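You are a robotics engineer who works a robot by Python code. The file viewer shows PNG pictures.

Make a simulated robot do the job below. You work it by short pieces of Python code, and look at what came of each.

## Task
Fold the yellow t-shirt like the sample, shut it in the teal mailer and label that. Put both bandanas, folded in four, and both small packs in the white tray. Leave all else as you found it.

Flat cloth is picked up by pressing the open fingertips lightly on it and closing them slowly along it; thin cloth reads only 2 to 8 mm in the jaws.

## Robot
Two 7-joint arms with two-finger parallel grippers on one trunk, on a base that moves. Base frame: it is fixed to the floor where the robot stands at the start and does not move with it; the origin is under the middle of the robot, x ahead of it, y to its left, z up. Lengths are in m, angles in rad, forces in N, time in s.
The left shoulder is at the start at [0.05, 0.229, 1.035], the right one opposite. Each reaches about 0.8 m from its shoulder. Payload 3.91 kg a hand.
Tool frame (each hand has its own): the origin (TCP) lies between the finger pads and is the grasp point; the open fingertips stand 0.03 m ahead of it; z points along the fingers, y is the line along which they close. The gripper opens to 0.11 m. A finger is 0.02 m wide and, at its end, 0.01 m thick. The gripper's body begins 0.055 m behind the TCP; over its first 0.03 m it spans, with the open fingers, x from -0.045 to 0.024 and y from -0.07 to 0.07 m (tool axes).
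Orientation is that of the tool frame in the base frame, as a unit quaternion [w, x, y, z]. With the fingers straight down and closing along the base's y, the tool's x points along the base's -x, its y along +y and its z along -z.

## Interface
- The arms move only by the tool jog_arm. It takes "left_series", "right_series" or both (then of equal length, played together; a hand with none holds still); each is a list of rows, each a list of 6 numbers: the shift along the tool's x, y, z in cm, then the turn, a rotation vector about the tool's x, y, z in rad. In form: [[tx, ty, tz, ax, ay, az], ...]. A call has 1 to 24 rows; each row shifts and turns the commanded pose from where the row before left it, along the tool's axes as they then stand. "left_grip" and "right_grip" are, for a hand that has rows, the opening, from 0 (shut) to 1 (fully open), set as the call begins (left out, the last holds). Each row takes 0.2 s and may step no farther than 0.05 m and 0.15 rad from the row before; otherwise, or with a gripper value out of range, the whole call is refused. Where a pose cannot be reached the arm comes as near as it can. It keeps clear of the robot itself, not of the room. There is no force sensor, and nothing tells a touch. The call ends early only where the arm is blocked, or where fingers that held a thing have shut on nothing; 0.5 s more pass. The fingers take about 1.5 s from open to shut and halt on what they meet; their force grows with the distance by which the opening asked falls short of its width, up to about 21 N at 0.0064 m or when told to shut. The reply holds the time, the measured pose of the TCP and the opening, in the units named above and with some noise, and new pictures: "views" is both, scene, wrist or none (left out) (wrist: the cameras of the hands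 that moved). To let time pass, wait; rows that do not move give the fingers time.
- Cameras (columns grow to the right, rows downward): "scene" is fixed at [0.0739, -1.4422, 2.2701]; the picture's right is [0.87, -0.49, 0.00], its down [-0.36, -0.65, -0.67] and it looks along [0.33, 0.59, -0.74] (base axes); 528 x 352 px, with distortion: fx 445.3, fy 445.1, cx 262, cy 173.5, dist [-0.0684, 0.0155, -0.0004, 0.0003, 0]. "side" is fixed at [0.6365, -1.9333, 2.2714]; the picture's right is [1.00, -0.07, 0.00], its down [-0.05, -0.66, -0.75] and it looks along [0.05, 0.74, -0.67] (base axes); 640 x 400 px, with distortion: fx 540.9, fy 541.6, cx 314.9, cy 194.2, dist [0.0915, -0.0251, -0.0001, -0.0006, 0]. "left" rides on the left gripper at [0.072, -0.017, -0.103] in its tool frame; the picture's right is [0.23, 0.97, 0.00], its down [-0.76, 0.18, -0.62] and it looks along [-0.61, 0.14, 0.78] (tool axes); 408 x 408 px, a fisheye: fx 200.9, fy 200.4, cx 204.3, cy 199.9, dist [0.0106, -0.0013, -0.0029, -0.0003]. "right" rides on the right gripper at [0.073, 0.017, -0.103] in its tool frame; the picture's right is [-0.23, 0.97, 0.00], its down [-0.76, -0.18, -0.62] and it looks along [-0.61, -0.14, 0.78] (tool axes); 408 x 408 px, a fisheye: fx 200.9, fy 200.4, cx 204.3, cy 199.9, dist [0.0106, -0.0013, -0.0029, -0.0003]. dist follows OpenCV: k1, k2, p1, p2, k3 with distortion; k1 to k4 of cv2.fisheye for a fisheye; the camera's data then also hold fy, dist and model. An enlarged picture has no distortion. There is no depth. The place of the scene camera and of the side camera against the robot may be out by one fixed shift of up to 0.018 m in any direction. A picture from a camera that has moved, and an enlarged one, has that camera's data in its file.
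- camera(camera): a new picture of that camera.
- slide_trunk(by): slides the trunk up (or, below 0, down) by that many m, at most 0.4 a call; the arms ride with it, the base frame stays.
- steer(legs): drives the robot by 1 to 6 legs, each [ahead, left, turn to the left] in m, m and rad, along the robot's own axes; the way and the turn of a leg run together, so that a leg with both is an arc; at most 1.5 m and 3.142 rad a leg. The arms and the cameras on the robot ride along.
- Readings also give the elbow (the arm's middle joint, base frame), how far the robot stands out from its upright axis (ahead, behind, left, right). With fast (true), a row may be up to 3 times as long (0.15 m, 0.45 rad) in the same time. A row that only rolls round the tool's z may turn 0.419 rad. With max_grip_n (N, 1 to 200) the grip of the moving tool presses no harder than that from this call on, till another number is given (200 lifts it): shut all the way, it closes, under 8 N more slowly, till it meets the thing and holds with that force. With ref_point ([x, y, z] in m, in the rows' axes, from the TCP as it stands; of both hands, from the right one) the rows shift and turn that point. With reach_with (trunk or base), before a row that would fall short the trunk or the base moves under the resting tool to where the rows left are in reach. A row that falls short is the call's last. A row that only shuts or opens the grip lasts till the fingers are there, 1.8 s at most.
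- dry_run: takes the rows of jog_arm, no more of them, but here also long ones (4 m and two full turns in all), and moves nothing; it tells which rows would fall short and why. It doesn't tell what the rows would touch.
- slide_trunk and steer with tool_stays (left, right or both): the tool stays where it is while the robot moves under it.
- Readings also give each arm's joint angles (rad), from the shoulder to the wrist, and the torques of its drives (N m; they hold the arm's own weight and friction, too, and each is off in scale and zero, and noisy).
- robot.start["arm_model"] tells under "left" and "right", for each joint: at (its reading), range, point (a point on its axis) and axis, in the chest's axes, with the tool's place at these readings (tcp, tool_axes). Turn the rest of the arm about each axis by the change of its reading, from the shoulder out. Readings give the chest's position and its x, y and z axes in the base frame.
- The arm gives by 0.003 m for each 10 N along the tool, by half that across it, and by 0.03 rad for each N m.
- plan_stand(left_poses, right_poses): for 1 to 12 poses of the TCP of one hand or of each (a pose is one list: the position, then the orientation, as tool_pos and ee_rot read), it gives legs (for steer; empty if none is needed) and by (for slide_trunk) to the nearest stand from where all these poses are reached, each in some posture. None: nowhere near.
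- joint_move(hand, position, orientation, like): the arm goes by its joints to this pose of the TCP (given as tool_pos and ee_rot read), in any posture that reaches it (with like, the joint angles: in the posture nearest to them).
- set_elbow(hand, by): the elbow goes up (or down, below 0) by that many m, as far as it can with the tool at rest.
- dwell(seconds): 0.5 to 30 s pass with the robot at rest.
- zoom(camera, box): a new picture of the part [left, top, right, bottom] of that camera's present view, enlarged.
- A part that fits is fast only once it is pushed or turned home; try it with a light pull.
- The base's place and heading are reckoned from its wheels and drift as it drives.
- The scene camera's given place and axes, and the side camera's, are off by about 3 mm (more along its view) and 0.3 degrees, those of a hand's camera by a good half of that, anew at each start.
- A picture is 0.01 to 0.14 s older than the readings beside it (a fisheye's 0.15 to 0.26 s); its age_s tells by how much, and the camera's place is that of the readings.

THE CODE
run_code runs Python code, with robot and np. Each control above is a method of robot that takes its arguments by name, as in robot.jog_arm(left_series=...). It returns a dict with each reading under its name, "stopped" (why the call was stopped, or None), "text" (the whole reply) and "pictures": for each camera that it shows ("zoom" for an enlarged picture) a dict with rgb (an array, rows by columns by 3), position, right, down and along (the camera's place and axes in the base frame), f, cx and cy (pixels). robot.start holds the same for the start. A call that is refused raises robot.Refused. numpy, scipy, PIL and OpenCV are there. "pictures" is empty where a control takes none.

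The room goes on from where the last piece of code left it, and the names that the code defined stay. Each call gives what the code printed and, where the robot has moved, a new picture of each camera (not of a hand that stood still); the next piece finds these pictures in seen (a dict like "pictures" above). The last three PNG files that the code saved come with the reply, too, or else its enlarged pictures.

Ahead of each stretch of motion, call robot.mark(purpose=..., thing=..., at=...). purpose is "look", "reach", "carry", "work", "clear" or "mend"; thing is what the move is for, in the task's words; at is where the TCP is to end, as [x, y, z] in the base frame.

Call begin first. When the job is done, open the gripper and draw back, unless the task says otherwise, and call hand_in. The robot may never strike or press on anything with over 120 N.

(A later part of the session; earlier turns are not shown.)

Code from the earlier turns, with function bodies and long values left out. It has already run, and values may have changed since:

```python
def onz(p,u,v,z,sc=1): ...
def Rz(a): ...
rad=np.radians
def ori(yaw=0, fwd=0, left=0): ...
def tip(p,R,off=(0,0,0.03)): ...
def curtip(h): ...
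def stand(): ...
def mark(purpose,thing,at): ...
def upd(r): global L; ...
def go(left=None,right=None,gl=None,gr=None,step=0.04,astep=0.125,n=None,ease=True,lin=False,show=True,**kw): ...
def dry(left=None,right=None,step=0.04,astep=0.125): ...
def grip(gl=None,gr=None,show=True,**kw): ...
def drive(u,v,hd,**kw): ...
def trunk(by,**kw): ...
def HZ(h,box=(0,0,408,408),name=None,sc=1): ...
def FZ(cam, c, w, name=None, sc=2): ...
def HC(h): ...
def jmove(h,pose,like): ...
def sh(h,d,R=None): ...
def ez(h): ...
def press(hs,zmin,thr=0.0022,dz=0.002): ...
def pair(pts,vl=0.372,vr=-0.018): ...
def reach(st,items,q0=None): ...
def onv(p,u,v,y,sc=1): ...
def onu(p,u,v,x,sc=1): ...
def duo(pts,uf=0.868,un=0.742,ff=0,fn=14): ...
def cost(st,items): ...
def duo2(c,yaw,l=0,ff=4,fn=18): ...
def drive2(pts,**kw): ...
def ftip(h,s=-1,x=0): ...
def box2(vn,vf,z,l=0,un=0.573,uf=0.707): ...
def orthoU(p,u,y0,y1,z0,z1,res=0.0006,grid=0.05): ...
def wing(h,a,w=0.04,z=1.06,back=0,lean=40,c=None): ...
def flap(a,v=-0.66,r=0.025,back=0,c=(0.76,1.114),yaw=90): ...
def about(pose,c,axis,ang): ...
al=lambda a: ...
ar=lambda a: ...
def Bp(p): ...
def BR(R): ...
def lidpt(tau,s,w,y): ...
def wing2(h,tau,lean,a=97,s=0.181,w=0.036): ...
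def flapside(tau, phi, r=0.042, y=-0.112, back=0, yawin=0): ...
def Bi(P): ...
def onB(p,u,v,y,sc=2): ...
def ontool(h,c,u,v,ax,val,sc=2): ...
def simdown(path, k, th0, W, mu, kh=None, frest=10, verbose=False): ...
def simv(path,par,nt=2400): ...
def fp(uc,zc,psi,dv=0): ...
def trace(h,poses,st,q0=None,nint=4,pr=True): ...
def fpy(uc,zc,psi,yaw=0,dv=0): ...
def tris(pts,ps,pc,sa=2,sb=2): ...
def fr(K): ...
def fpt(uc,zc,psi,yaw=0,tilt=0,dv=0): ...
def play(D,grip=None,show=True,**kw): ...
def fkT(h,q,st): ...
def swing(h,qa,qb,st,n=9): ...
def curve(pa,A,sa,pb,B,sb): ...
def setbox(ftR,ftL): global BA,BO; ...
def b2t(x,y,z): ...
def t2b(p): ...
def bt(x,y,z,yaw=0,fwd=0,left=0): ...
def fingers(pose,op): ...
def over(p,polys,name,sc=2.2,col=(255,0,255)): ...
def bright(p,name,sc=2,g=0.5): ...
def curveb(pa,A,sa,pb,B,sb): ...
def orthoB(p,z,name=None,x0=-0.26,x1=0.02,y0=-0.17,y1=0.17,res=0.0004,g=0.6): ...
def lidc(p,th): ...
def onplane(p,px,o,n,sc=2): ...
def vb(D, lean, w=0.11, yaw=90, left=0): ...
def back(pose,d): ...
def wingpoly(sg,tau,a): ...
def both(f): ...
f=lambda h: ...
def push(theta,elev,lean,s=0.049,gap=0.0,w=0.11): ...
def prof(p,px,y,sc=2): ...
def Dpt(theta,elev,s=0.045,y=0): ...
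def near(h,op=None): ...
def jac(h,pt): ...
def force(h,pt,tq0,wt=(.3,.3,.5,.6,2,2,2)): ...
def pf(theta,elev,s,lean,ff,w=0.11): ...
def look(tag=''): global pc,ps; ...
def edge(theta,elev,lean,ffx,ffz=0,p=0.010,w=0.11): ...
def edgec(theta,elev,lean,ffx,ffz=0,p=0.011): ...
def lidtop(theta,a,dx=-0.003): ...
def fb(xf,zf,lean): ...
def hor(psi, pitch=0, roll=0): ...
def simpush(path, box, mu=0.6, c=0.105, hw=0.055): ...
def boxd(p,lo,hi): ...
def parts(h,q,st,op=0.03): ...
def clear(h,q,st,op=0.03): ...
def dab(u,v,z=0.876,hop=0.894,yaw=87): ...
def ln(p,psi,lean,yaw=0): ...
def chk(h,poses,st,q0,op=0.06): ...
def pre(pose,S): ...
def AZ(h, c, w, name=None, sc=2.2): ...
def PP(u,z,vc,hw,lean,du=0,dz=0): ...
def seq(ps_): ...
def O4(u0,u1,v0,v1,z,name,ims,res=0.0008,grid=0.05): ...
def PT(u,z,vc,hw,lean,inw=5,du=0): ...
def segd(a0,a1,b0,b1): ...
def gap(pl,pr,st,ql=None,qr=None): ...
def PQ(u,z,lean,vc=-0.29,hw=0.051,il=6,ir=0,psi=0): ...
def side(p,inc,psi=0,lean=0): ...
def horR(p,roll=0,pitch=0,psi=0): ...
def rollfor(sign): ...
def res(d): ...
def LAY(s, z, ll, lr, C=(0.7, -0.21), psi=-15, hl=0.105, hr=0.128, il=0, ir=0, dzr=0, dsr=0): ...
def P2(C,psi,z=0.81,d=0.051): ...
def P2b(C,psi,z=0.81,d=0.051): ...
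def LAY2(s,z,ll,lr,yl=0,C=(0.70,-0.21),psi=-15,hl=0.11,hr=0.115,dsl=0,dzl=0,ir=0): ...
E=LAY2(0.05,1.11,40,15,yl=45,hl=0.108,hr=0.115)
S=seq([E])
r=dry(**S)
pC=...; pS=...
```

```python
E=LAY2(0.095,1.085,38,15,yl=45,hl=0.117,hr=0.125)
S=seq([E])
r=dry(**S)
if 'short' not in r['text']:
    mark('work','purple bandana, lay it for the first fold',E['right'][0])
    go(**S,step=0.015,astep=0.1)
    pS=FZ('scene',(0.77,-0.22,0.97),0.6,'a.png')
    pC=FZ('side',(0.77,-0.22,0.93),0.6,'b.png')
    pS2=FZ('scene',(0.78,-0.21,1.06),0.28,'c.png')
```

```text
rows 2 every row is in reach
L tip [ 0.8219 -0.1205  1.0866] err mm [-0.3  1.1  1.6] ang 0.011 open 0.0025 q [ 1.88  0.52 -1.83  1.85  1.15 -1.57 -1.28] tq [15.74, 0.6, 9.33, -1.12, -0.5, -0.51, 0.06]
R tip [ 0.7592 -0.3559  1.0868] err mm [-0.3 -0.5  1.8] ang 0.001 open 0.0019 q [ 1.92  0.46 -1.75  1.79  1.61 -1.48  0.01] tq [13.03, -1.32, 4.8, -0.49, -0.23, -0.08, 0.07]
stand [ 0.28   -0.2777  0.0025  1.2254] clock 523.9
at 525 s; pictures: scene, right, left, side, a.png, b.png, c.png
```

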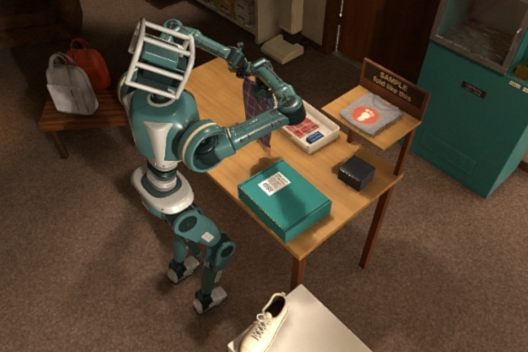

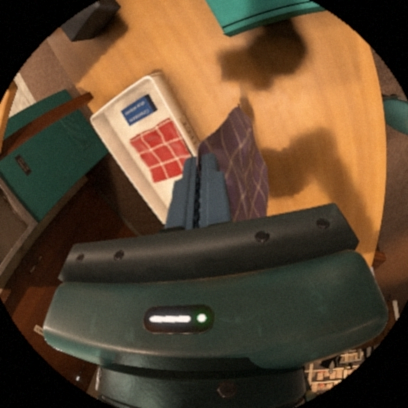

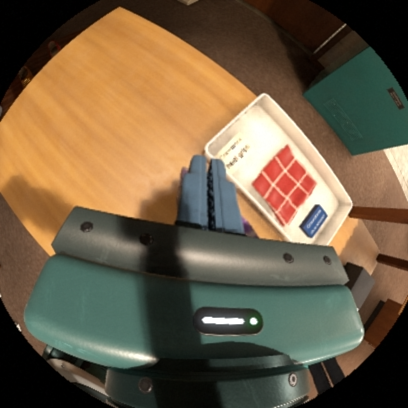

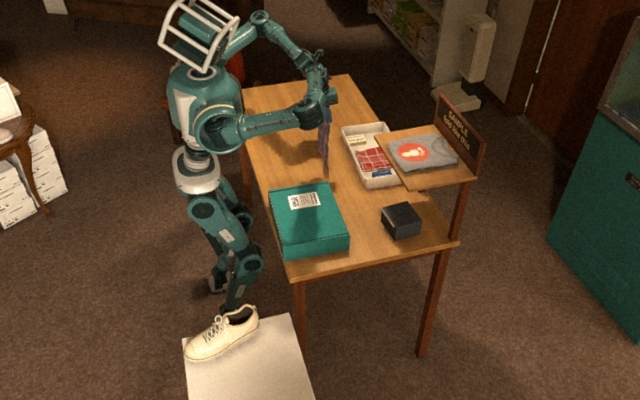

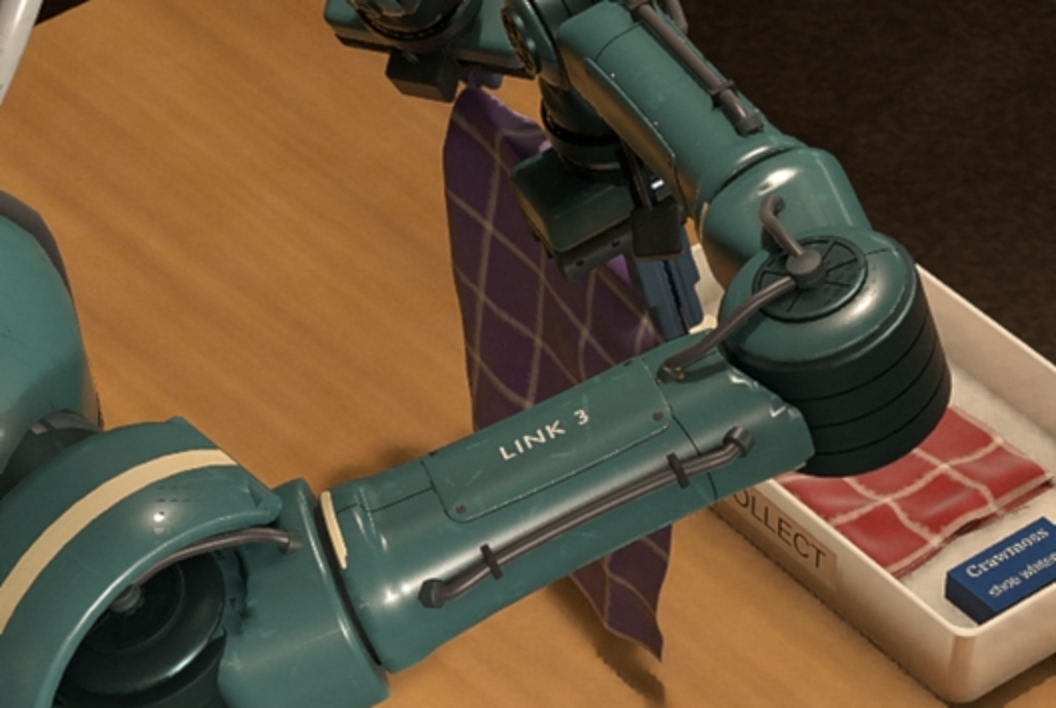

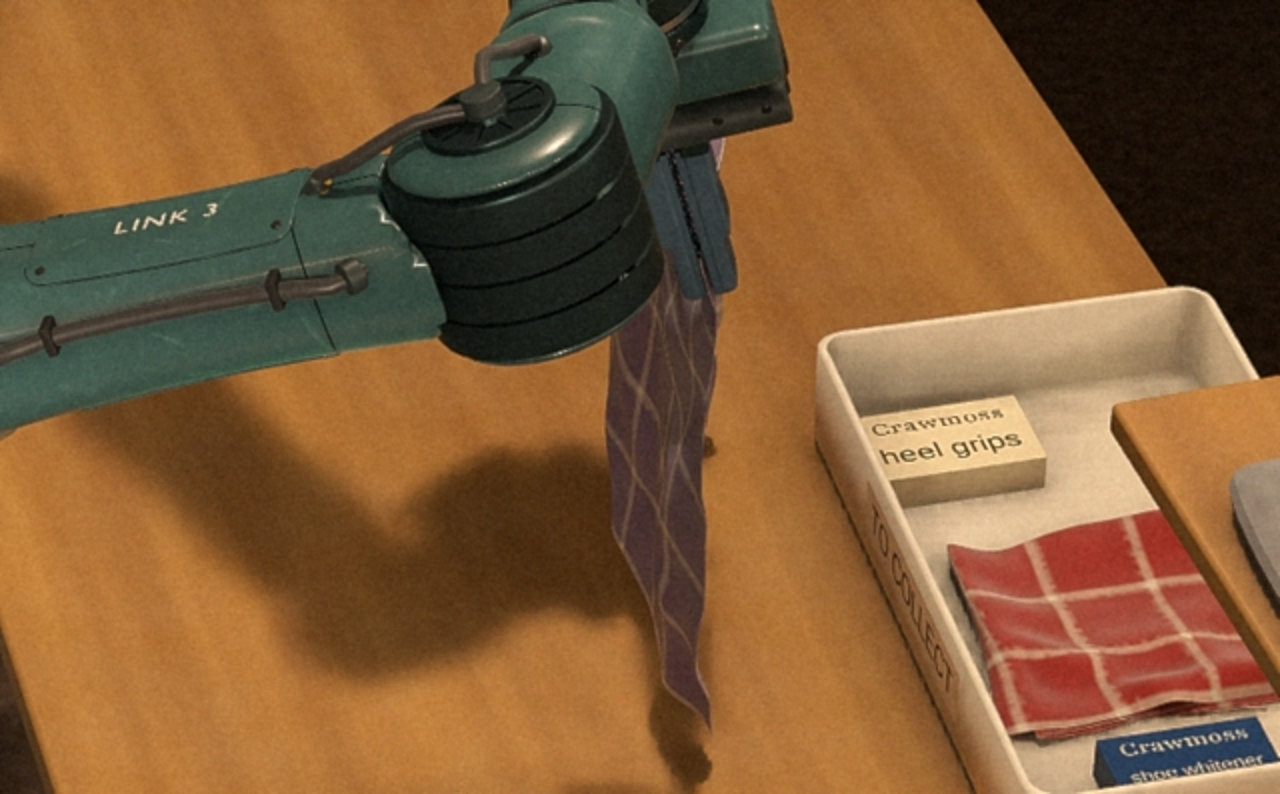

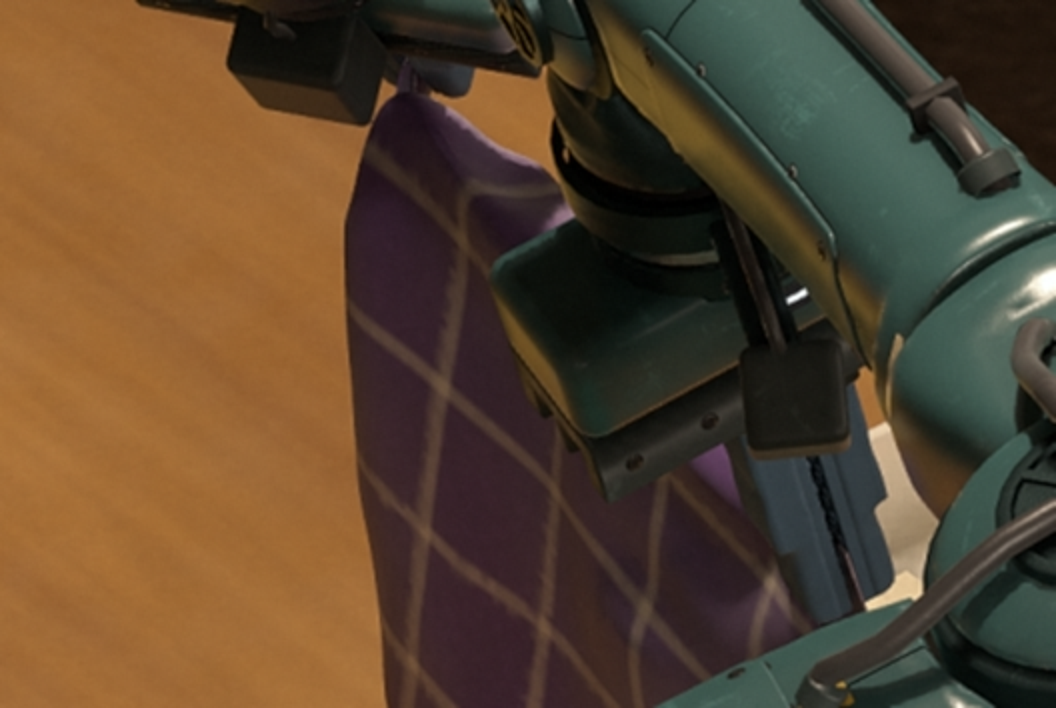

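```python
path=[LAY2(0.072,1.05,34,18,yl=45,hl=0.117,hr=0.125),LAY2(0.035,1.022,30,18,yl=45,hl=0.116,hr=0.125),LAY2(-0.01,0.99,24,15,yl=42,hl=0.114,hr=0.125),LAY2(-0.07,0.937,14,10,yl=38,hl=0.112,hr=0.125),LAY2(-0.12,0.89,5,3,yl=35,hl=0.11,hr=0.125)]
S=seq(path)
print(trace('left',S['left'],stand())[0],trace('right',S['right'],stand())[0]); gap(path[-1]['left'],path[-1]['right'],stand())
r=dry(**S)
if 'short' not in r['text']:
    go(**S,step=0.02,astep=0.1)
    pS=FZ('scene',(0.70,-0.21,0.83),0.55,'a.png')
    pC=FZ('side',(0.70,-0.21,0.83),0.55,'b.png')
    pL=HC('left'); pR=HC('right')
    O4(0.52,0.92,-0.44,0.02,0.803,'c.png',[pS,pC,pL,pR])
```

```text
[ 0.8   -0.116  1.05 ] [ 1.83  0.56 -1.85  1.91  1.16 -1.54 -1.25] 0.0000 elb [0.59 0.1  1.29]
    [ 0.764 -0.107  1.022] [ 1.79  0.63 -1.86  2.02  1.16 -1.53 -1.2 ] 0.0000 elb [0.59 0.12 1.28]
    [ 0.72  -0.097  0.99 ] [ 1.75  0.73 -1.89  2.15  1.17 -1.47 -1.21] 0.0000 elb [0.57 0.15 1.26]
    [ 0.661 -0.084  0.937] [ 1.65  0.86 -1.95  2.25  1.17 -1.36 -1.28] 0.0000 elb [0.54 0.18 1.24]
    [ 0.613 -0.073  0.89 ] [ 1.56  0.95 -2.02  2.28  1.16 -1.25 -1.38] 0.0000 elb [0.52 0.19 1.21]
    [ 0.737 -0.349  1.05 ] [ 1.88  0.44 -1.81  1.91  1.49 -1.43  0.16] 0.0000 elb [ 0.61 -0.62  1.31]
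    [ 0.701 -0.34   1.022] [ 1.85  0.42 -1.84  2.03  1.43 -1.42  0.31] 0.0000 elb [ 0.61 -0.61  1.3 ]
    [ 0.658 -0.328  0.99 ] [ 1.79  0.38 -1.86  2.11  1.4  -1.4   0.45] 0.0000 elb [ 0.62 -0.6   1.28]
    [ 0.6   -0.313  0.937] [ 1.67  0.3  -1.92  2.18  1.31 -1.35  0.61] 0.0000 elb [ 0.63 -0.58  1.25]
    [ 0.552 -0.3    0.89 ] [ 1.54  0.25 -1.97  2.18  1.26 -1.29  0.68] 0.0000 elb [ 0.64 -0.56  1.21]
1.7635584038311207e-06 2.193407411937179e-06
ql [ 1.58  0.94 -2.04  2.28  1.17 -1.24 -1.37] 0.0000 qr [ 1.49  0.27 -1.93  2.18  1.24 -1.34  0.66] 0.0000 fore-fore 0.224 Lneck-Rfore 0.224 Rneck-Lfore 0.224
rows 9 every row is in reach
L tip [ 0.6123 -0.0724  0.8913] err mm [-0.4  0.4  1.3] ang 0.009 open 0.0025 q [ 1.55  0.96 -2.02  2.29  1.15 -1.25 -1.36] tq [9.83, 0.31, 7.61, 2.32, -0.12, -0.26, 0.08]
R tip [ 0.5509 -0.2996  0.8928] err mm [-0.9  0.2  2.8] ang 0.005 open 0.0019 q [ 1.56  0.24 -1.98  2.19  1.26 -1.28  0.7 ] tq [10.04, -1.14, 3.8, 2.31, 0.05, -0.11, 0.03]
stand [ 0.28   -0.2777  0.0025  1.2264] clock 528.8
at 529 s; pictures: scene, right, left, side, a.png, b.png, c.png
```

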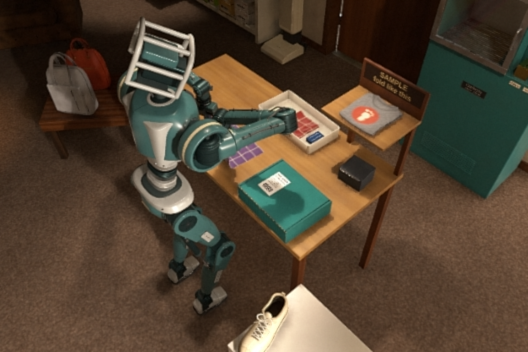

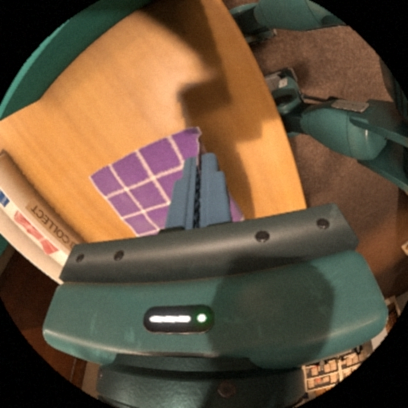

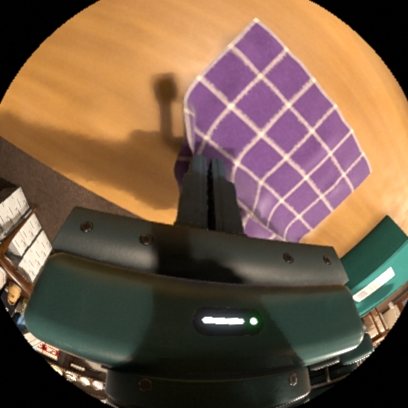

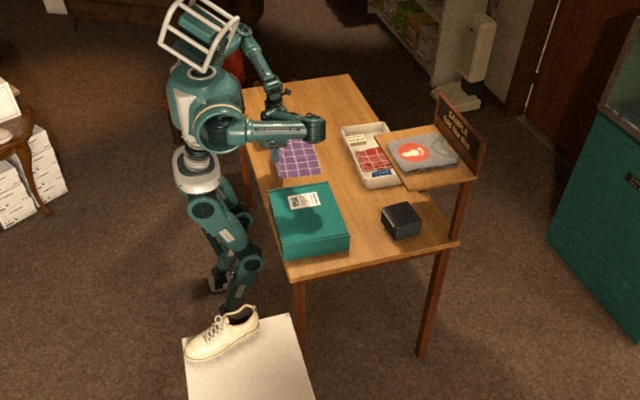

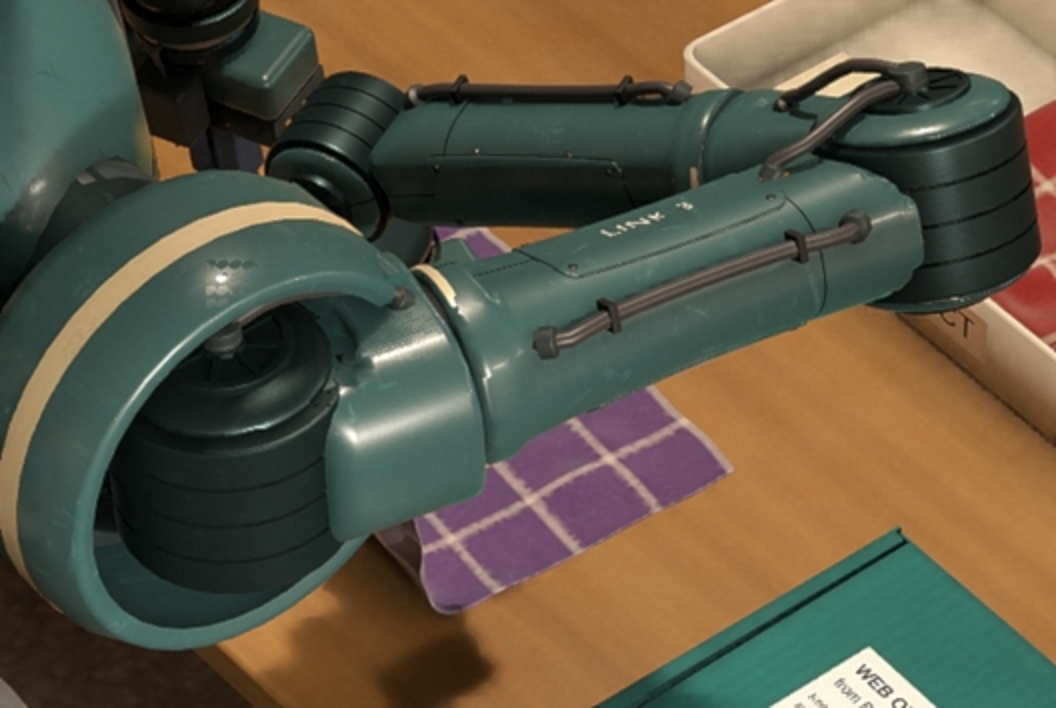

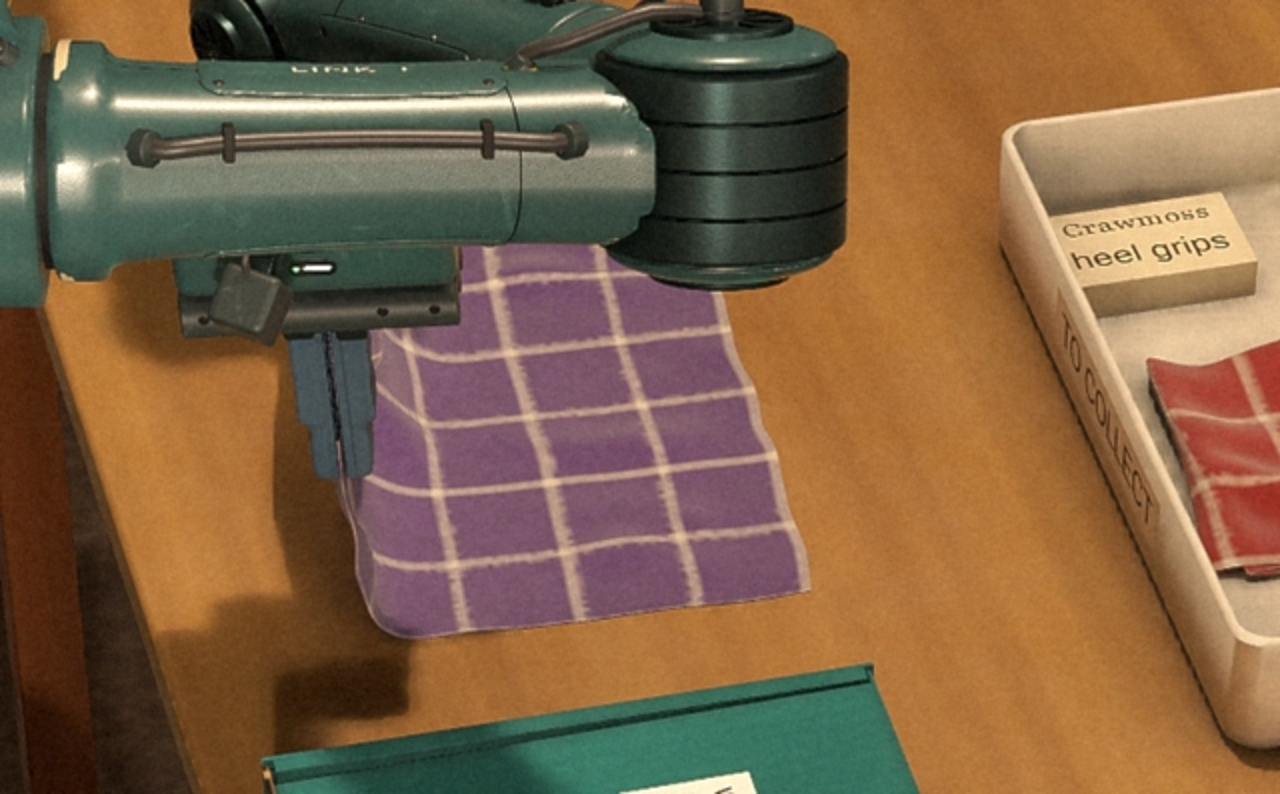

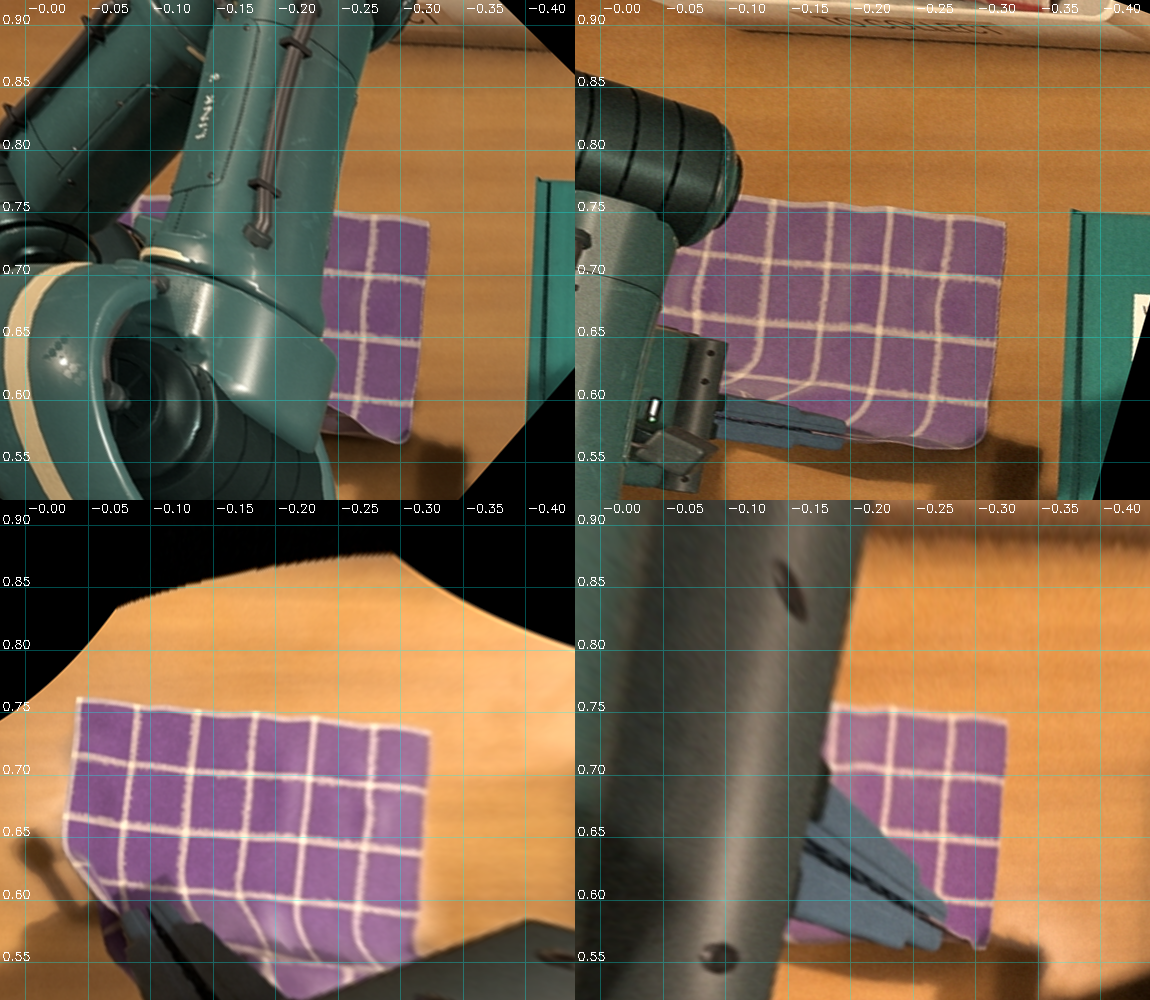

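```python
PS=-5.5; Qm=Rz(rad(PS)); bb=Qm@np.array([1,0,0.]); aa=Qm@np.array([0,1,0.])
FR=np.array([0.743,-0.326,0]); FL=np.array([0.762,-0.042,0])
def TOP(sl,sr,z,ll,lr,yl=25,al=-0.036,ar=0.012,dzl=0):
    return dict(left=tip(FL+sl*bb+al*aa+[0,0,z+dzl],Qm@Rz(rad(yl))@ori(-180,ll)),right=tip(FR+sr*bb+ar*aa+[0,0,z],Qm@ori(90,lr)))
path=[TOP(-0.12,-0.14,0.892,3,-5,26,ar=0.012),TOP(-0.072,-0.09,0.868,0,-15,24),TOP(-0.036,-0.052,0.835,0,-22,22)]
for p in path+[TOP(-0.008,-0.022,0.812,0,-25,22)]:
    ta,tb=[p[h][0]+p[h][1][:,2]*0.03 for h in ('left','right')]; print(ta.round(3),tb.round(3),np.linalg.norm(ta-tb).round(3))
S=seq(path+[TOP(-0.008,-0.022,0.812,0,-25,22)])
print(trace('left',S['left'],stand())[0],trace('right',S['right'],stand())[0])
r=dry(**S)
if 'short' not in r['text']:
    mark('work','purple bandana, first fold',S['right'][-1][0])
    go(**seq(path),step=0.02,astep=0.1)
    pS=FZ('scene',(0.70,-0.19,0.81),0.5,'a.png')
    pC=FZ('side',(0.70,-0.19,0.81),0.5,'b.png')
    pL=HC('left'); pR=HC('right')
    O4(0.54,0.84,-0.40,0.02,0.805,'c.png',[pS,pC,pL,pR],res=0.0007)
```

```text
[ 0.639 -0.066  0.892] [ 0.605 -0.301  0.892] 0.237
[ 0.687 -0.071  0.868] [ 0.655 -0.305  0.868] 0.237
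[ 0.723 -0.074  0.835] [ 0.692 -0.309  0.835] 0.237
[ 0.751 -0.077  0.812] [ 0.722 -0.312  0.812] 0.237
    [ 0.639 -0.066  0.892] [ 1.57  0.94 -1.99  2.17  1.27 -1.23 -1.5 ] 0.0000 elb [0.53 0.19 1.22]
    [ 0.687 -0.071  0.868] [ 1.52  0.83 -1.97  1.91  1.38 -1.17 -1.69] 0.0000 elb [0.55 0.17 1.21]
    [ 0.723 -0.074  0.835] [ 1.45  0.73 -1.97  1.71  1.4  -1.11 -1.82] 0.0000 elb [0.57 0.15 1.19]
    [ 0.751 -0.077  0.812] [ 1.4   0.65 -1.96  1.55  1.43 -1.08 -1.9 ] 0.0000 elb [0.58 0.13 1.18]
    [ 0.605 -0.301  0.892] [ 1.55  0.32 -1.93  1.95  1.5  -1.22  0.16] 0.0000 elb [ 0.63 -0.59  1.21]
    [ 0.655 -0.305  0.868] [ 1.45  0.31 -1.88  1.61  1.71 -1.27 -0.21] 0.0000 elb [ 0.63 -0.58  1.18]
    [ 0.692 -0.309  0.835] [ 1.35  0.22 -1.85  1.25  1.82 -1.36 -0.49] 0.0000 elb [ 0.63 -0.55  1.15]
    [ 0.722 -0.312  0.812] [ 1.28  0.11 -1.84  0.94  1.86 -1.42 -0.69] 0.0000 elb [ 0.63 -0.52  1.13]
3.6809745862183476e-06 6.922872783130619e-06
rows 7 every row is in reach
L tip [ 0.7234 -0.0737  0.8359] err mm [0.6 0.8 0.9] ang 0.007 open 0.0025 q [ 1.46  0.74 -1.98  1.72  1.4  -1.1  -1.81] tq [13.79, 1.45, 8.25, 1.57, -0.12, -0.18, 0.11]
R tip [ 0.6912 -0.3097  0.8374] err mm [-1.  -0.7  2.4] ang 0.005 open 0.0019 q [ 1.35  0.23 -1.85  1.27  1.82 -1.36 -0.48] tq [14.26, -1.36, 4.0, 1.76, 0.25, -0.14, 0.08]
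stand [ 0.28   -0.2777  0.0025  1.2264] clock 531.3
at 531 s; pictures: scene, right, left, side, a.png, b.png, c.png
```

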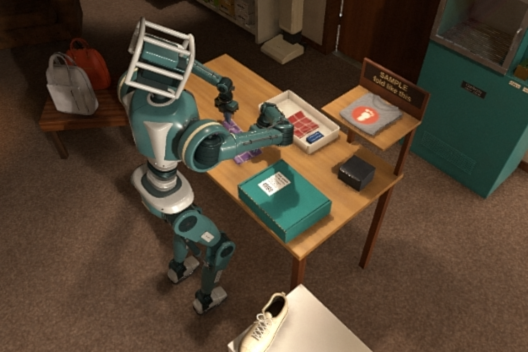

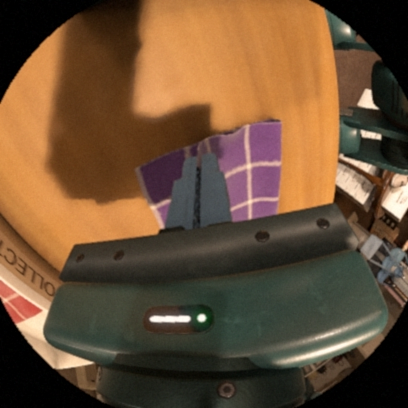

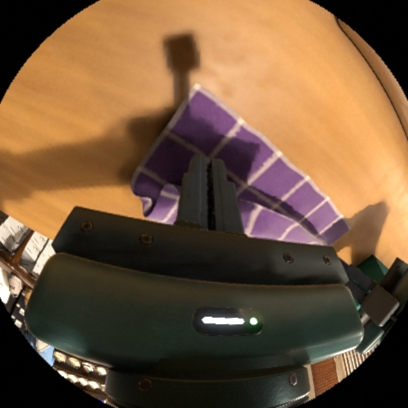

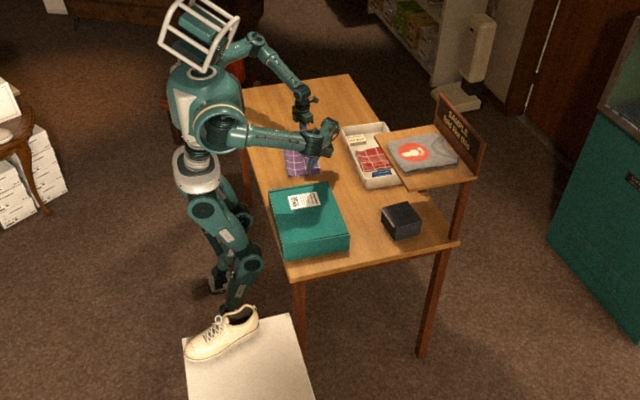

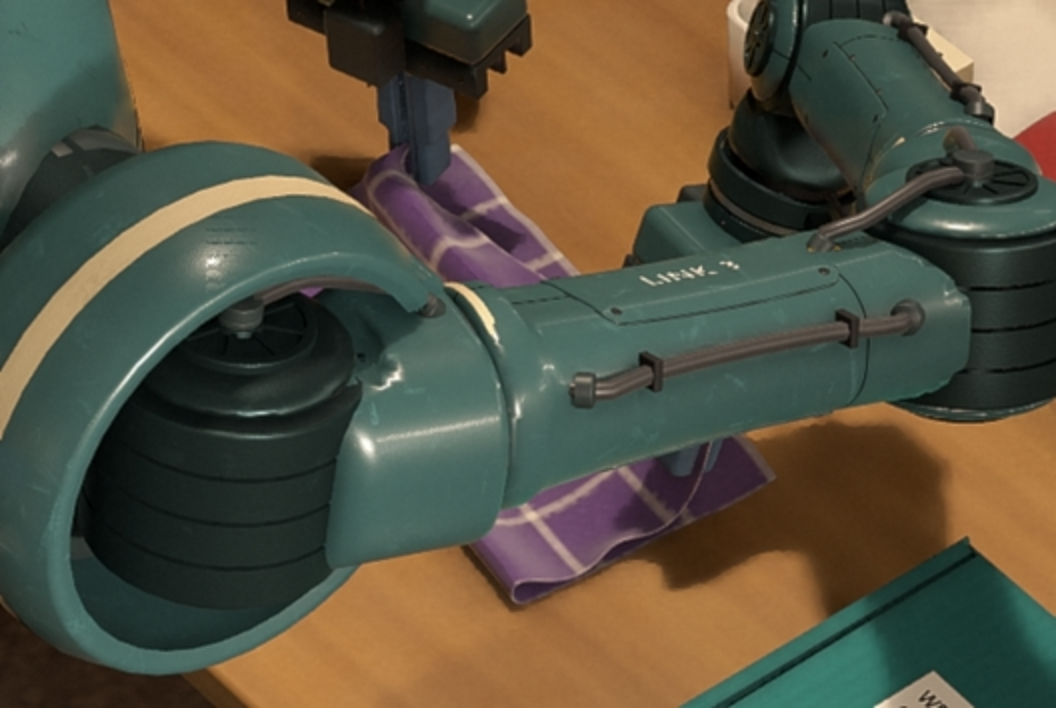

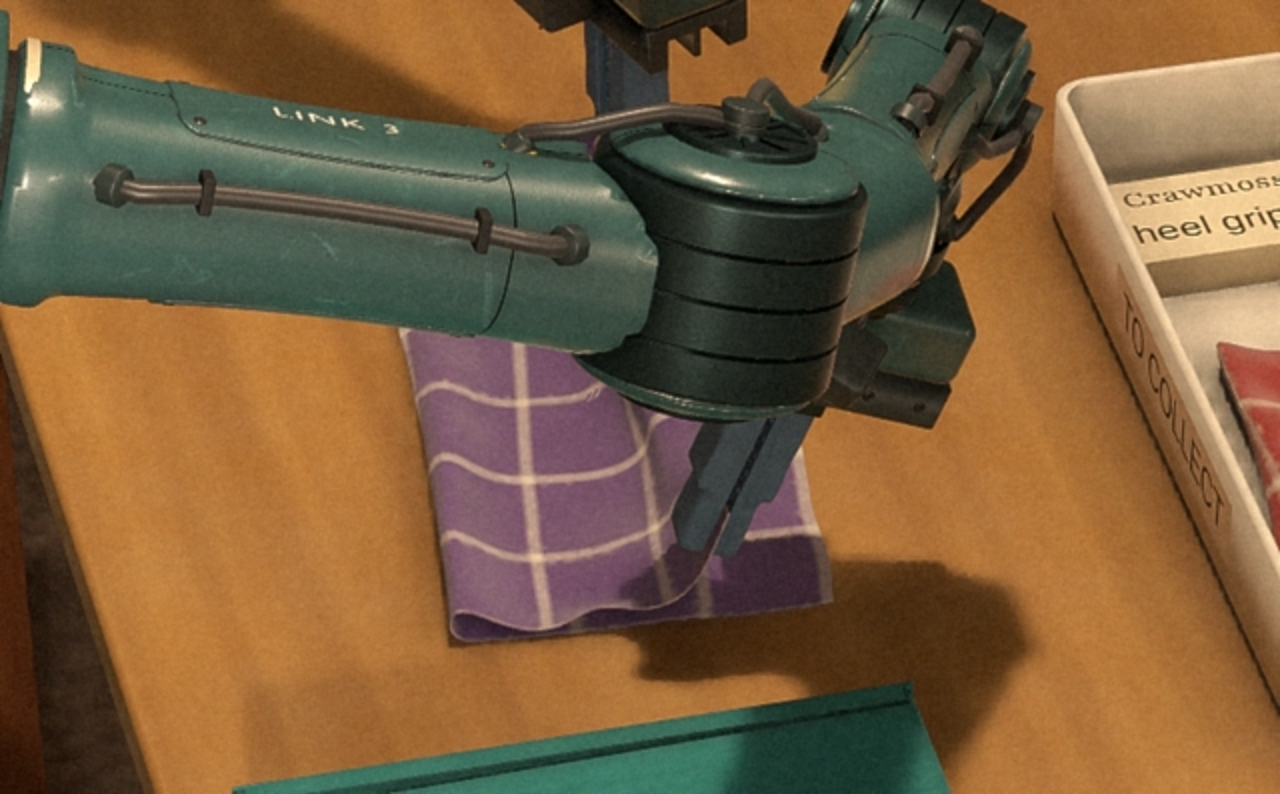

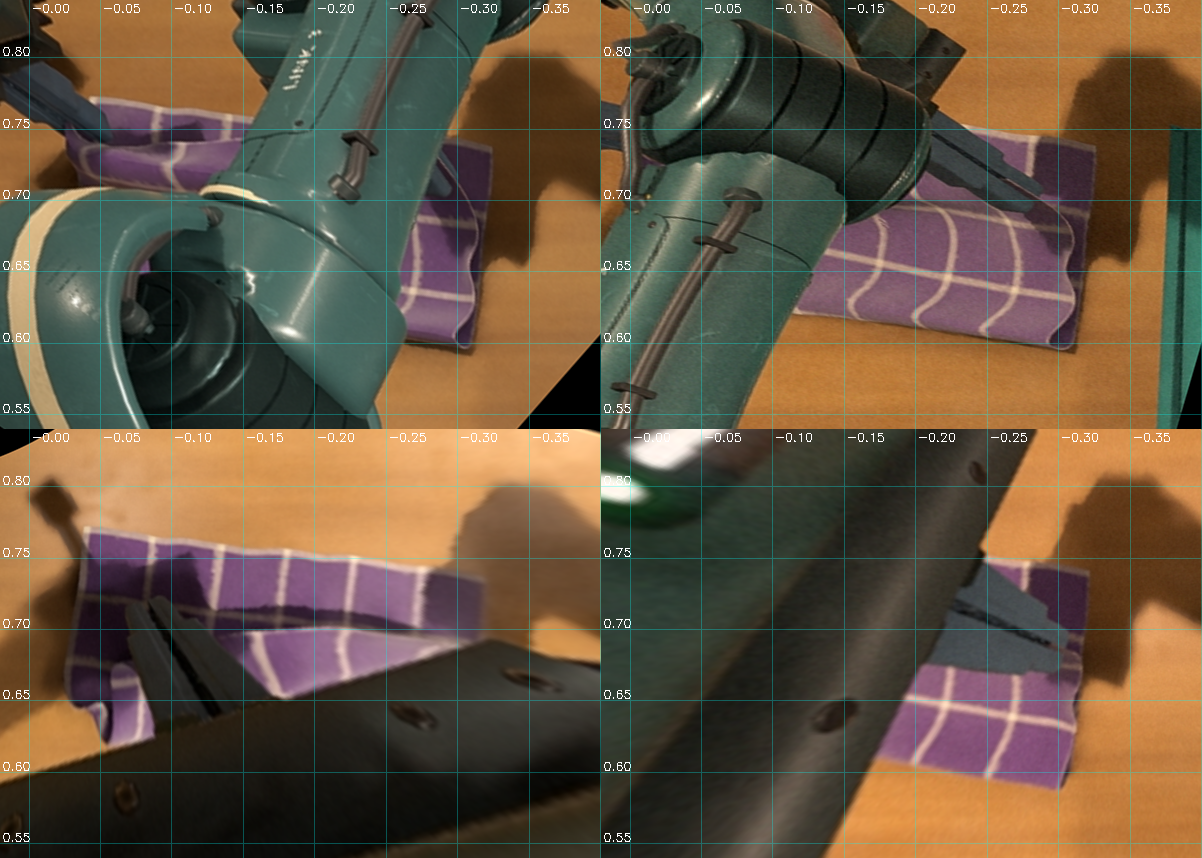

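```python
pL2=HZ('left',(110,70,290,250),None,2.2); bright(pL2,'a.png',2.2,0.6)
pS2=FZ('scene',(0.71,-0.08,0.83),0.2,'b.png')
```

```text
at 531 s; pictures: a.png, b.png
```

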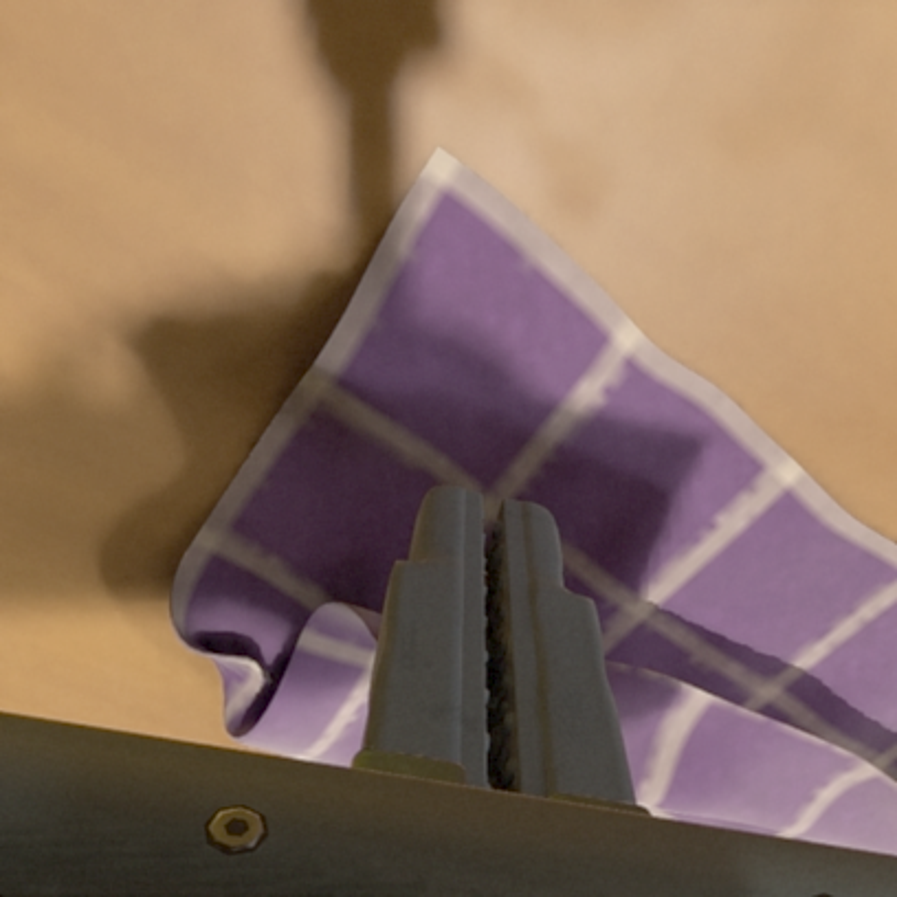

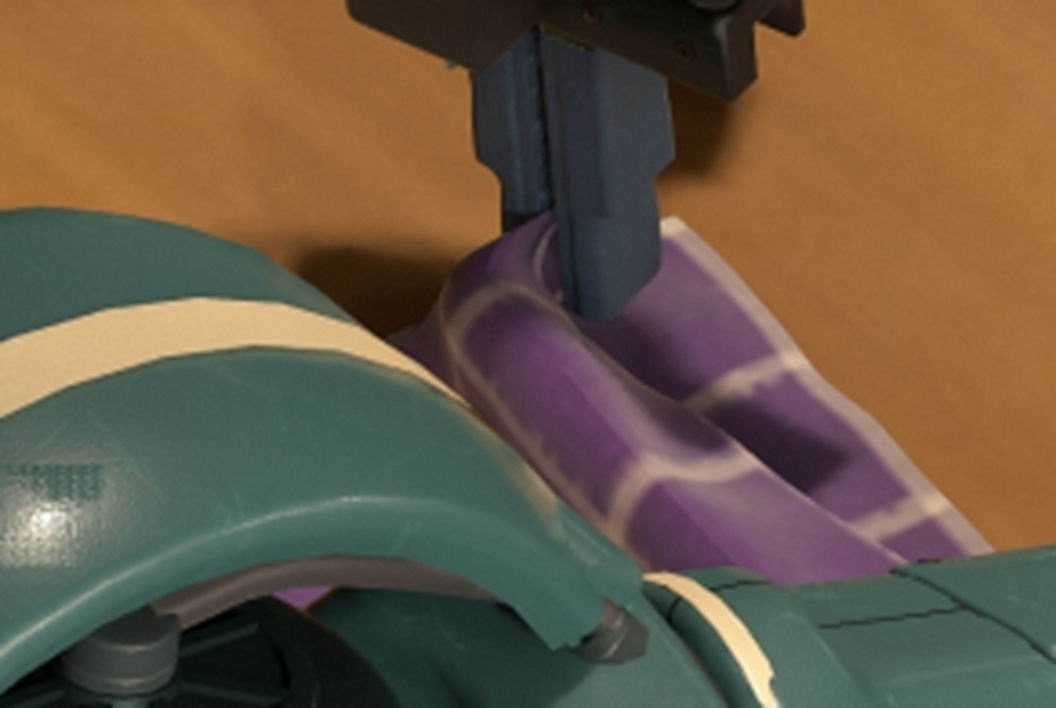

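```python
K=tris({'top2edge':((688,686),(757,465)),'WW':((439,148),(674,216)),'b1':((632,325),(797,360)),'b2':((793,467),(938,500))},pL2,pS2,2.2,2)
for nm,px,zs in (('top3',(872,765),(0.825,0.835)),('sidefold',(175,610),(0.806,)),('sideA',(228,665),(0.815,)),('sideB',(265,682),(0.812,)),('roll',(232,735),(0.82,)),('rolltop',(330,603),(0.82,0.83)),('x11',(368,660),(0.825,0.835))):
    for z in zs: print(nm,onz(pL2,*px,z,2.2).round(3))
print(curtip('left'),curtip('right'))
```

```text
top2edge [ 0.7168 -0.1352  0.8353] 0.0031
WW [ 0.7728 -0.0403  0.8028] 0.0015
b1 [ 0.7654 -0.0879  0.8014] 0.0011
b2 [ 0.7593 -0.1374  0.8025] 0.0014
top3 [ 0.711 -0.199  0.825]
top3 [ 0.717 -0.188  0.835]
sidefold [ 0.655 -0.028  0.806]
sideA [ 0.653 -0.045  0.815]
sideB [ 0.649 -0.055  0.812]
roll [ 0.635 -0.053  0.82 ]
rolltop [ 0.685 -0.058  0.82 ]
rolltop [ 0.692 -0.057  0.83 ]
x11 [ 0.678 -0.072  0.825]
x11 [ 0.686 -0.069  0.835]
[ 0.7227 -0.0744  0.835 ] [ 0.6924 -0.3091  0.835 ]
at 531 s; pictures: none, as the robot has not moved
```

```python
FL=np.array([0.772,-0.041,0]); PS=-6.3; Qm=Rz(rad(PS)); bb=Qm@np.array([1,0,0.]); aa=Qm@np.array([0,1,0.])
path=[TOP(-0.058,-0.075,0.878,14,-15,38,al=-0.026,dzl=0.007),TOP(-0.092,-0.108,0.912,30,-5,50,al=-0.019,dzl=0.012)]
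for p in path:
    ta,tb=[p[h][0]+p[h][1][:,2]*0.03 for h in ('left','right')]; print(ta.round(3),tb.round(3),np.linalg.norm(ta-tb).round(3))
S=seq(path); gap(path[-1]['left'],path[-1]['right'],stand())
r=dry(**S)
if 'short' not in r['text']:
    mark('mend','purple bandana, tucked side edge',S['left'][-1][0])
    go(**S,step=0.02,astep=0.1)
    pS=FZ('scene',(0.70,-0.15,0.84),0.4,'a.png')
    pL2=HZ('left',(90,50,330,290),None,2.2); bright(pL2,'b.png',2.2,0.7)
    pC=FZ('side',(0.70,-0.19,0.83),0.5,'c.png')
```

```text
[ 0.711 -0.06   0.885] [ 0.67  -0.306  0.878] 0.249
[ 0.678 -0.05   0.924] [ 0.637 -0.302  0.912] 0.256
ql [ 1.52  0.78 -1.95  2.24  0.89 -1.62 -0.82] 0.0000 qr [ 1.53  0.35 -1.83  1.87  1.54 -1.31  0.06] 0.0000 fore-fore 0.188 Lneck-Rfore 0.188 Rneck-Lfore 0.187
rows 7 every row is in reach
L tip [ 0.6781 -0.0495  0.9257] err mm [-0.4  0.3  1.7] ang 0.004 open 0.0025 q [ 1.61  0.76 -2.03  2.26  0.93 -1.58 -0.78] tq [11.8, 1.84, 7.25, 0.78, -0.19, -1.15, -0.08]
R tip [ 0.6364 -0.3024  0.9142] err mm [-0.4 -0.1  2.2] ang 0.005 open 0.0019 q [ 1.61  0.33 -1.91  1.88  1.61 -1.25  0.06] tq [11.62, -0.25, 3.89, 1.39, 0.04, -0.45, 0.06]
stand [ 0.28   -0.2777  0.0025  1.2224] clock 533.6
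at 534 s; pictures: scene, right, left, side, a.png, b.png, c.png
```

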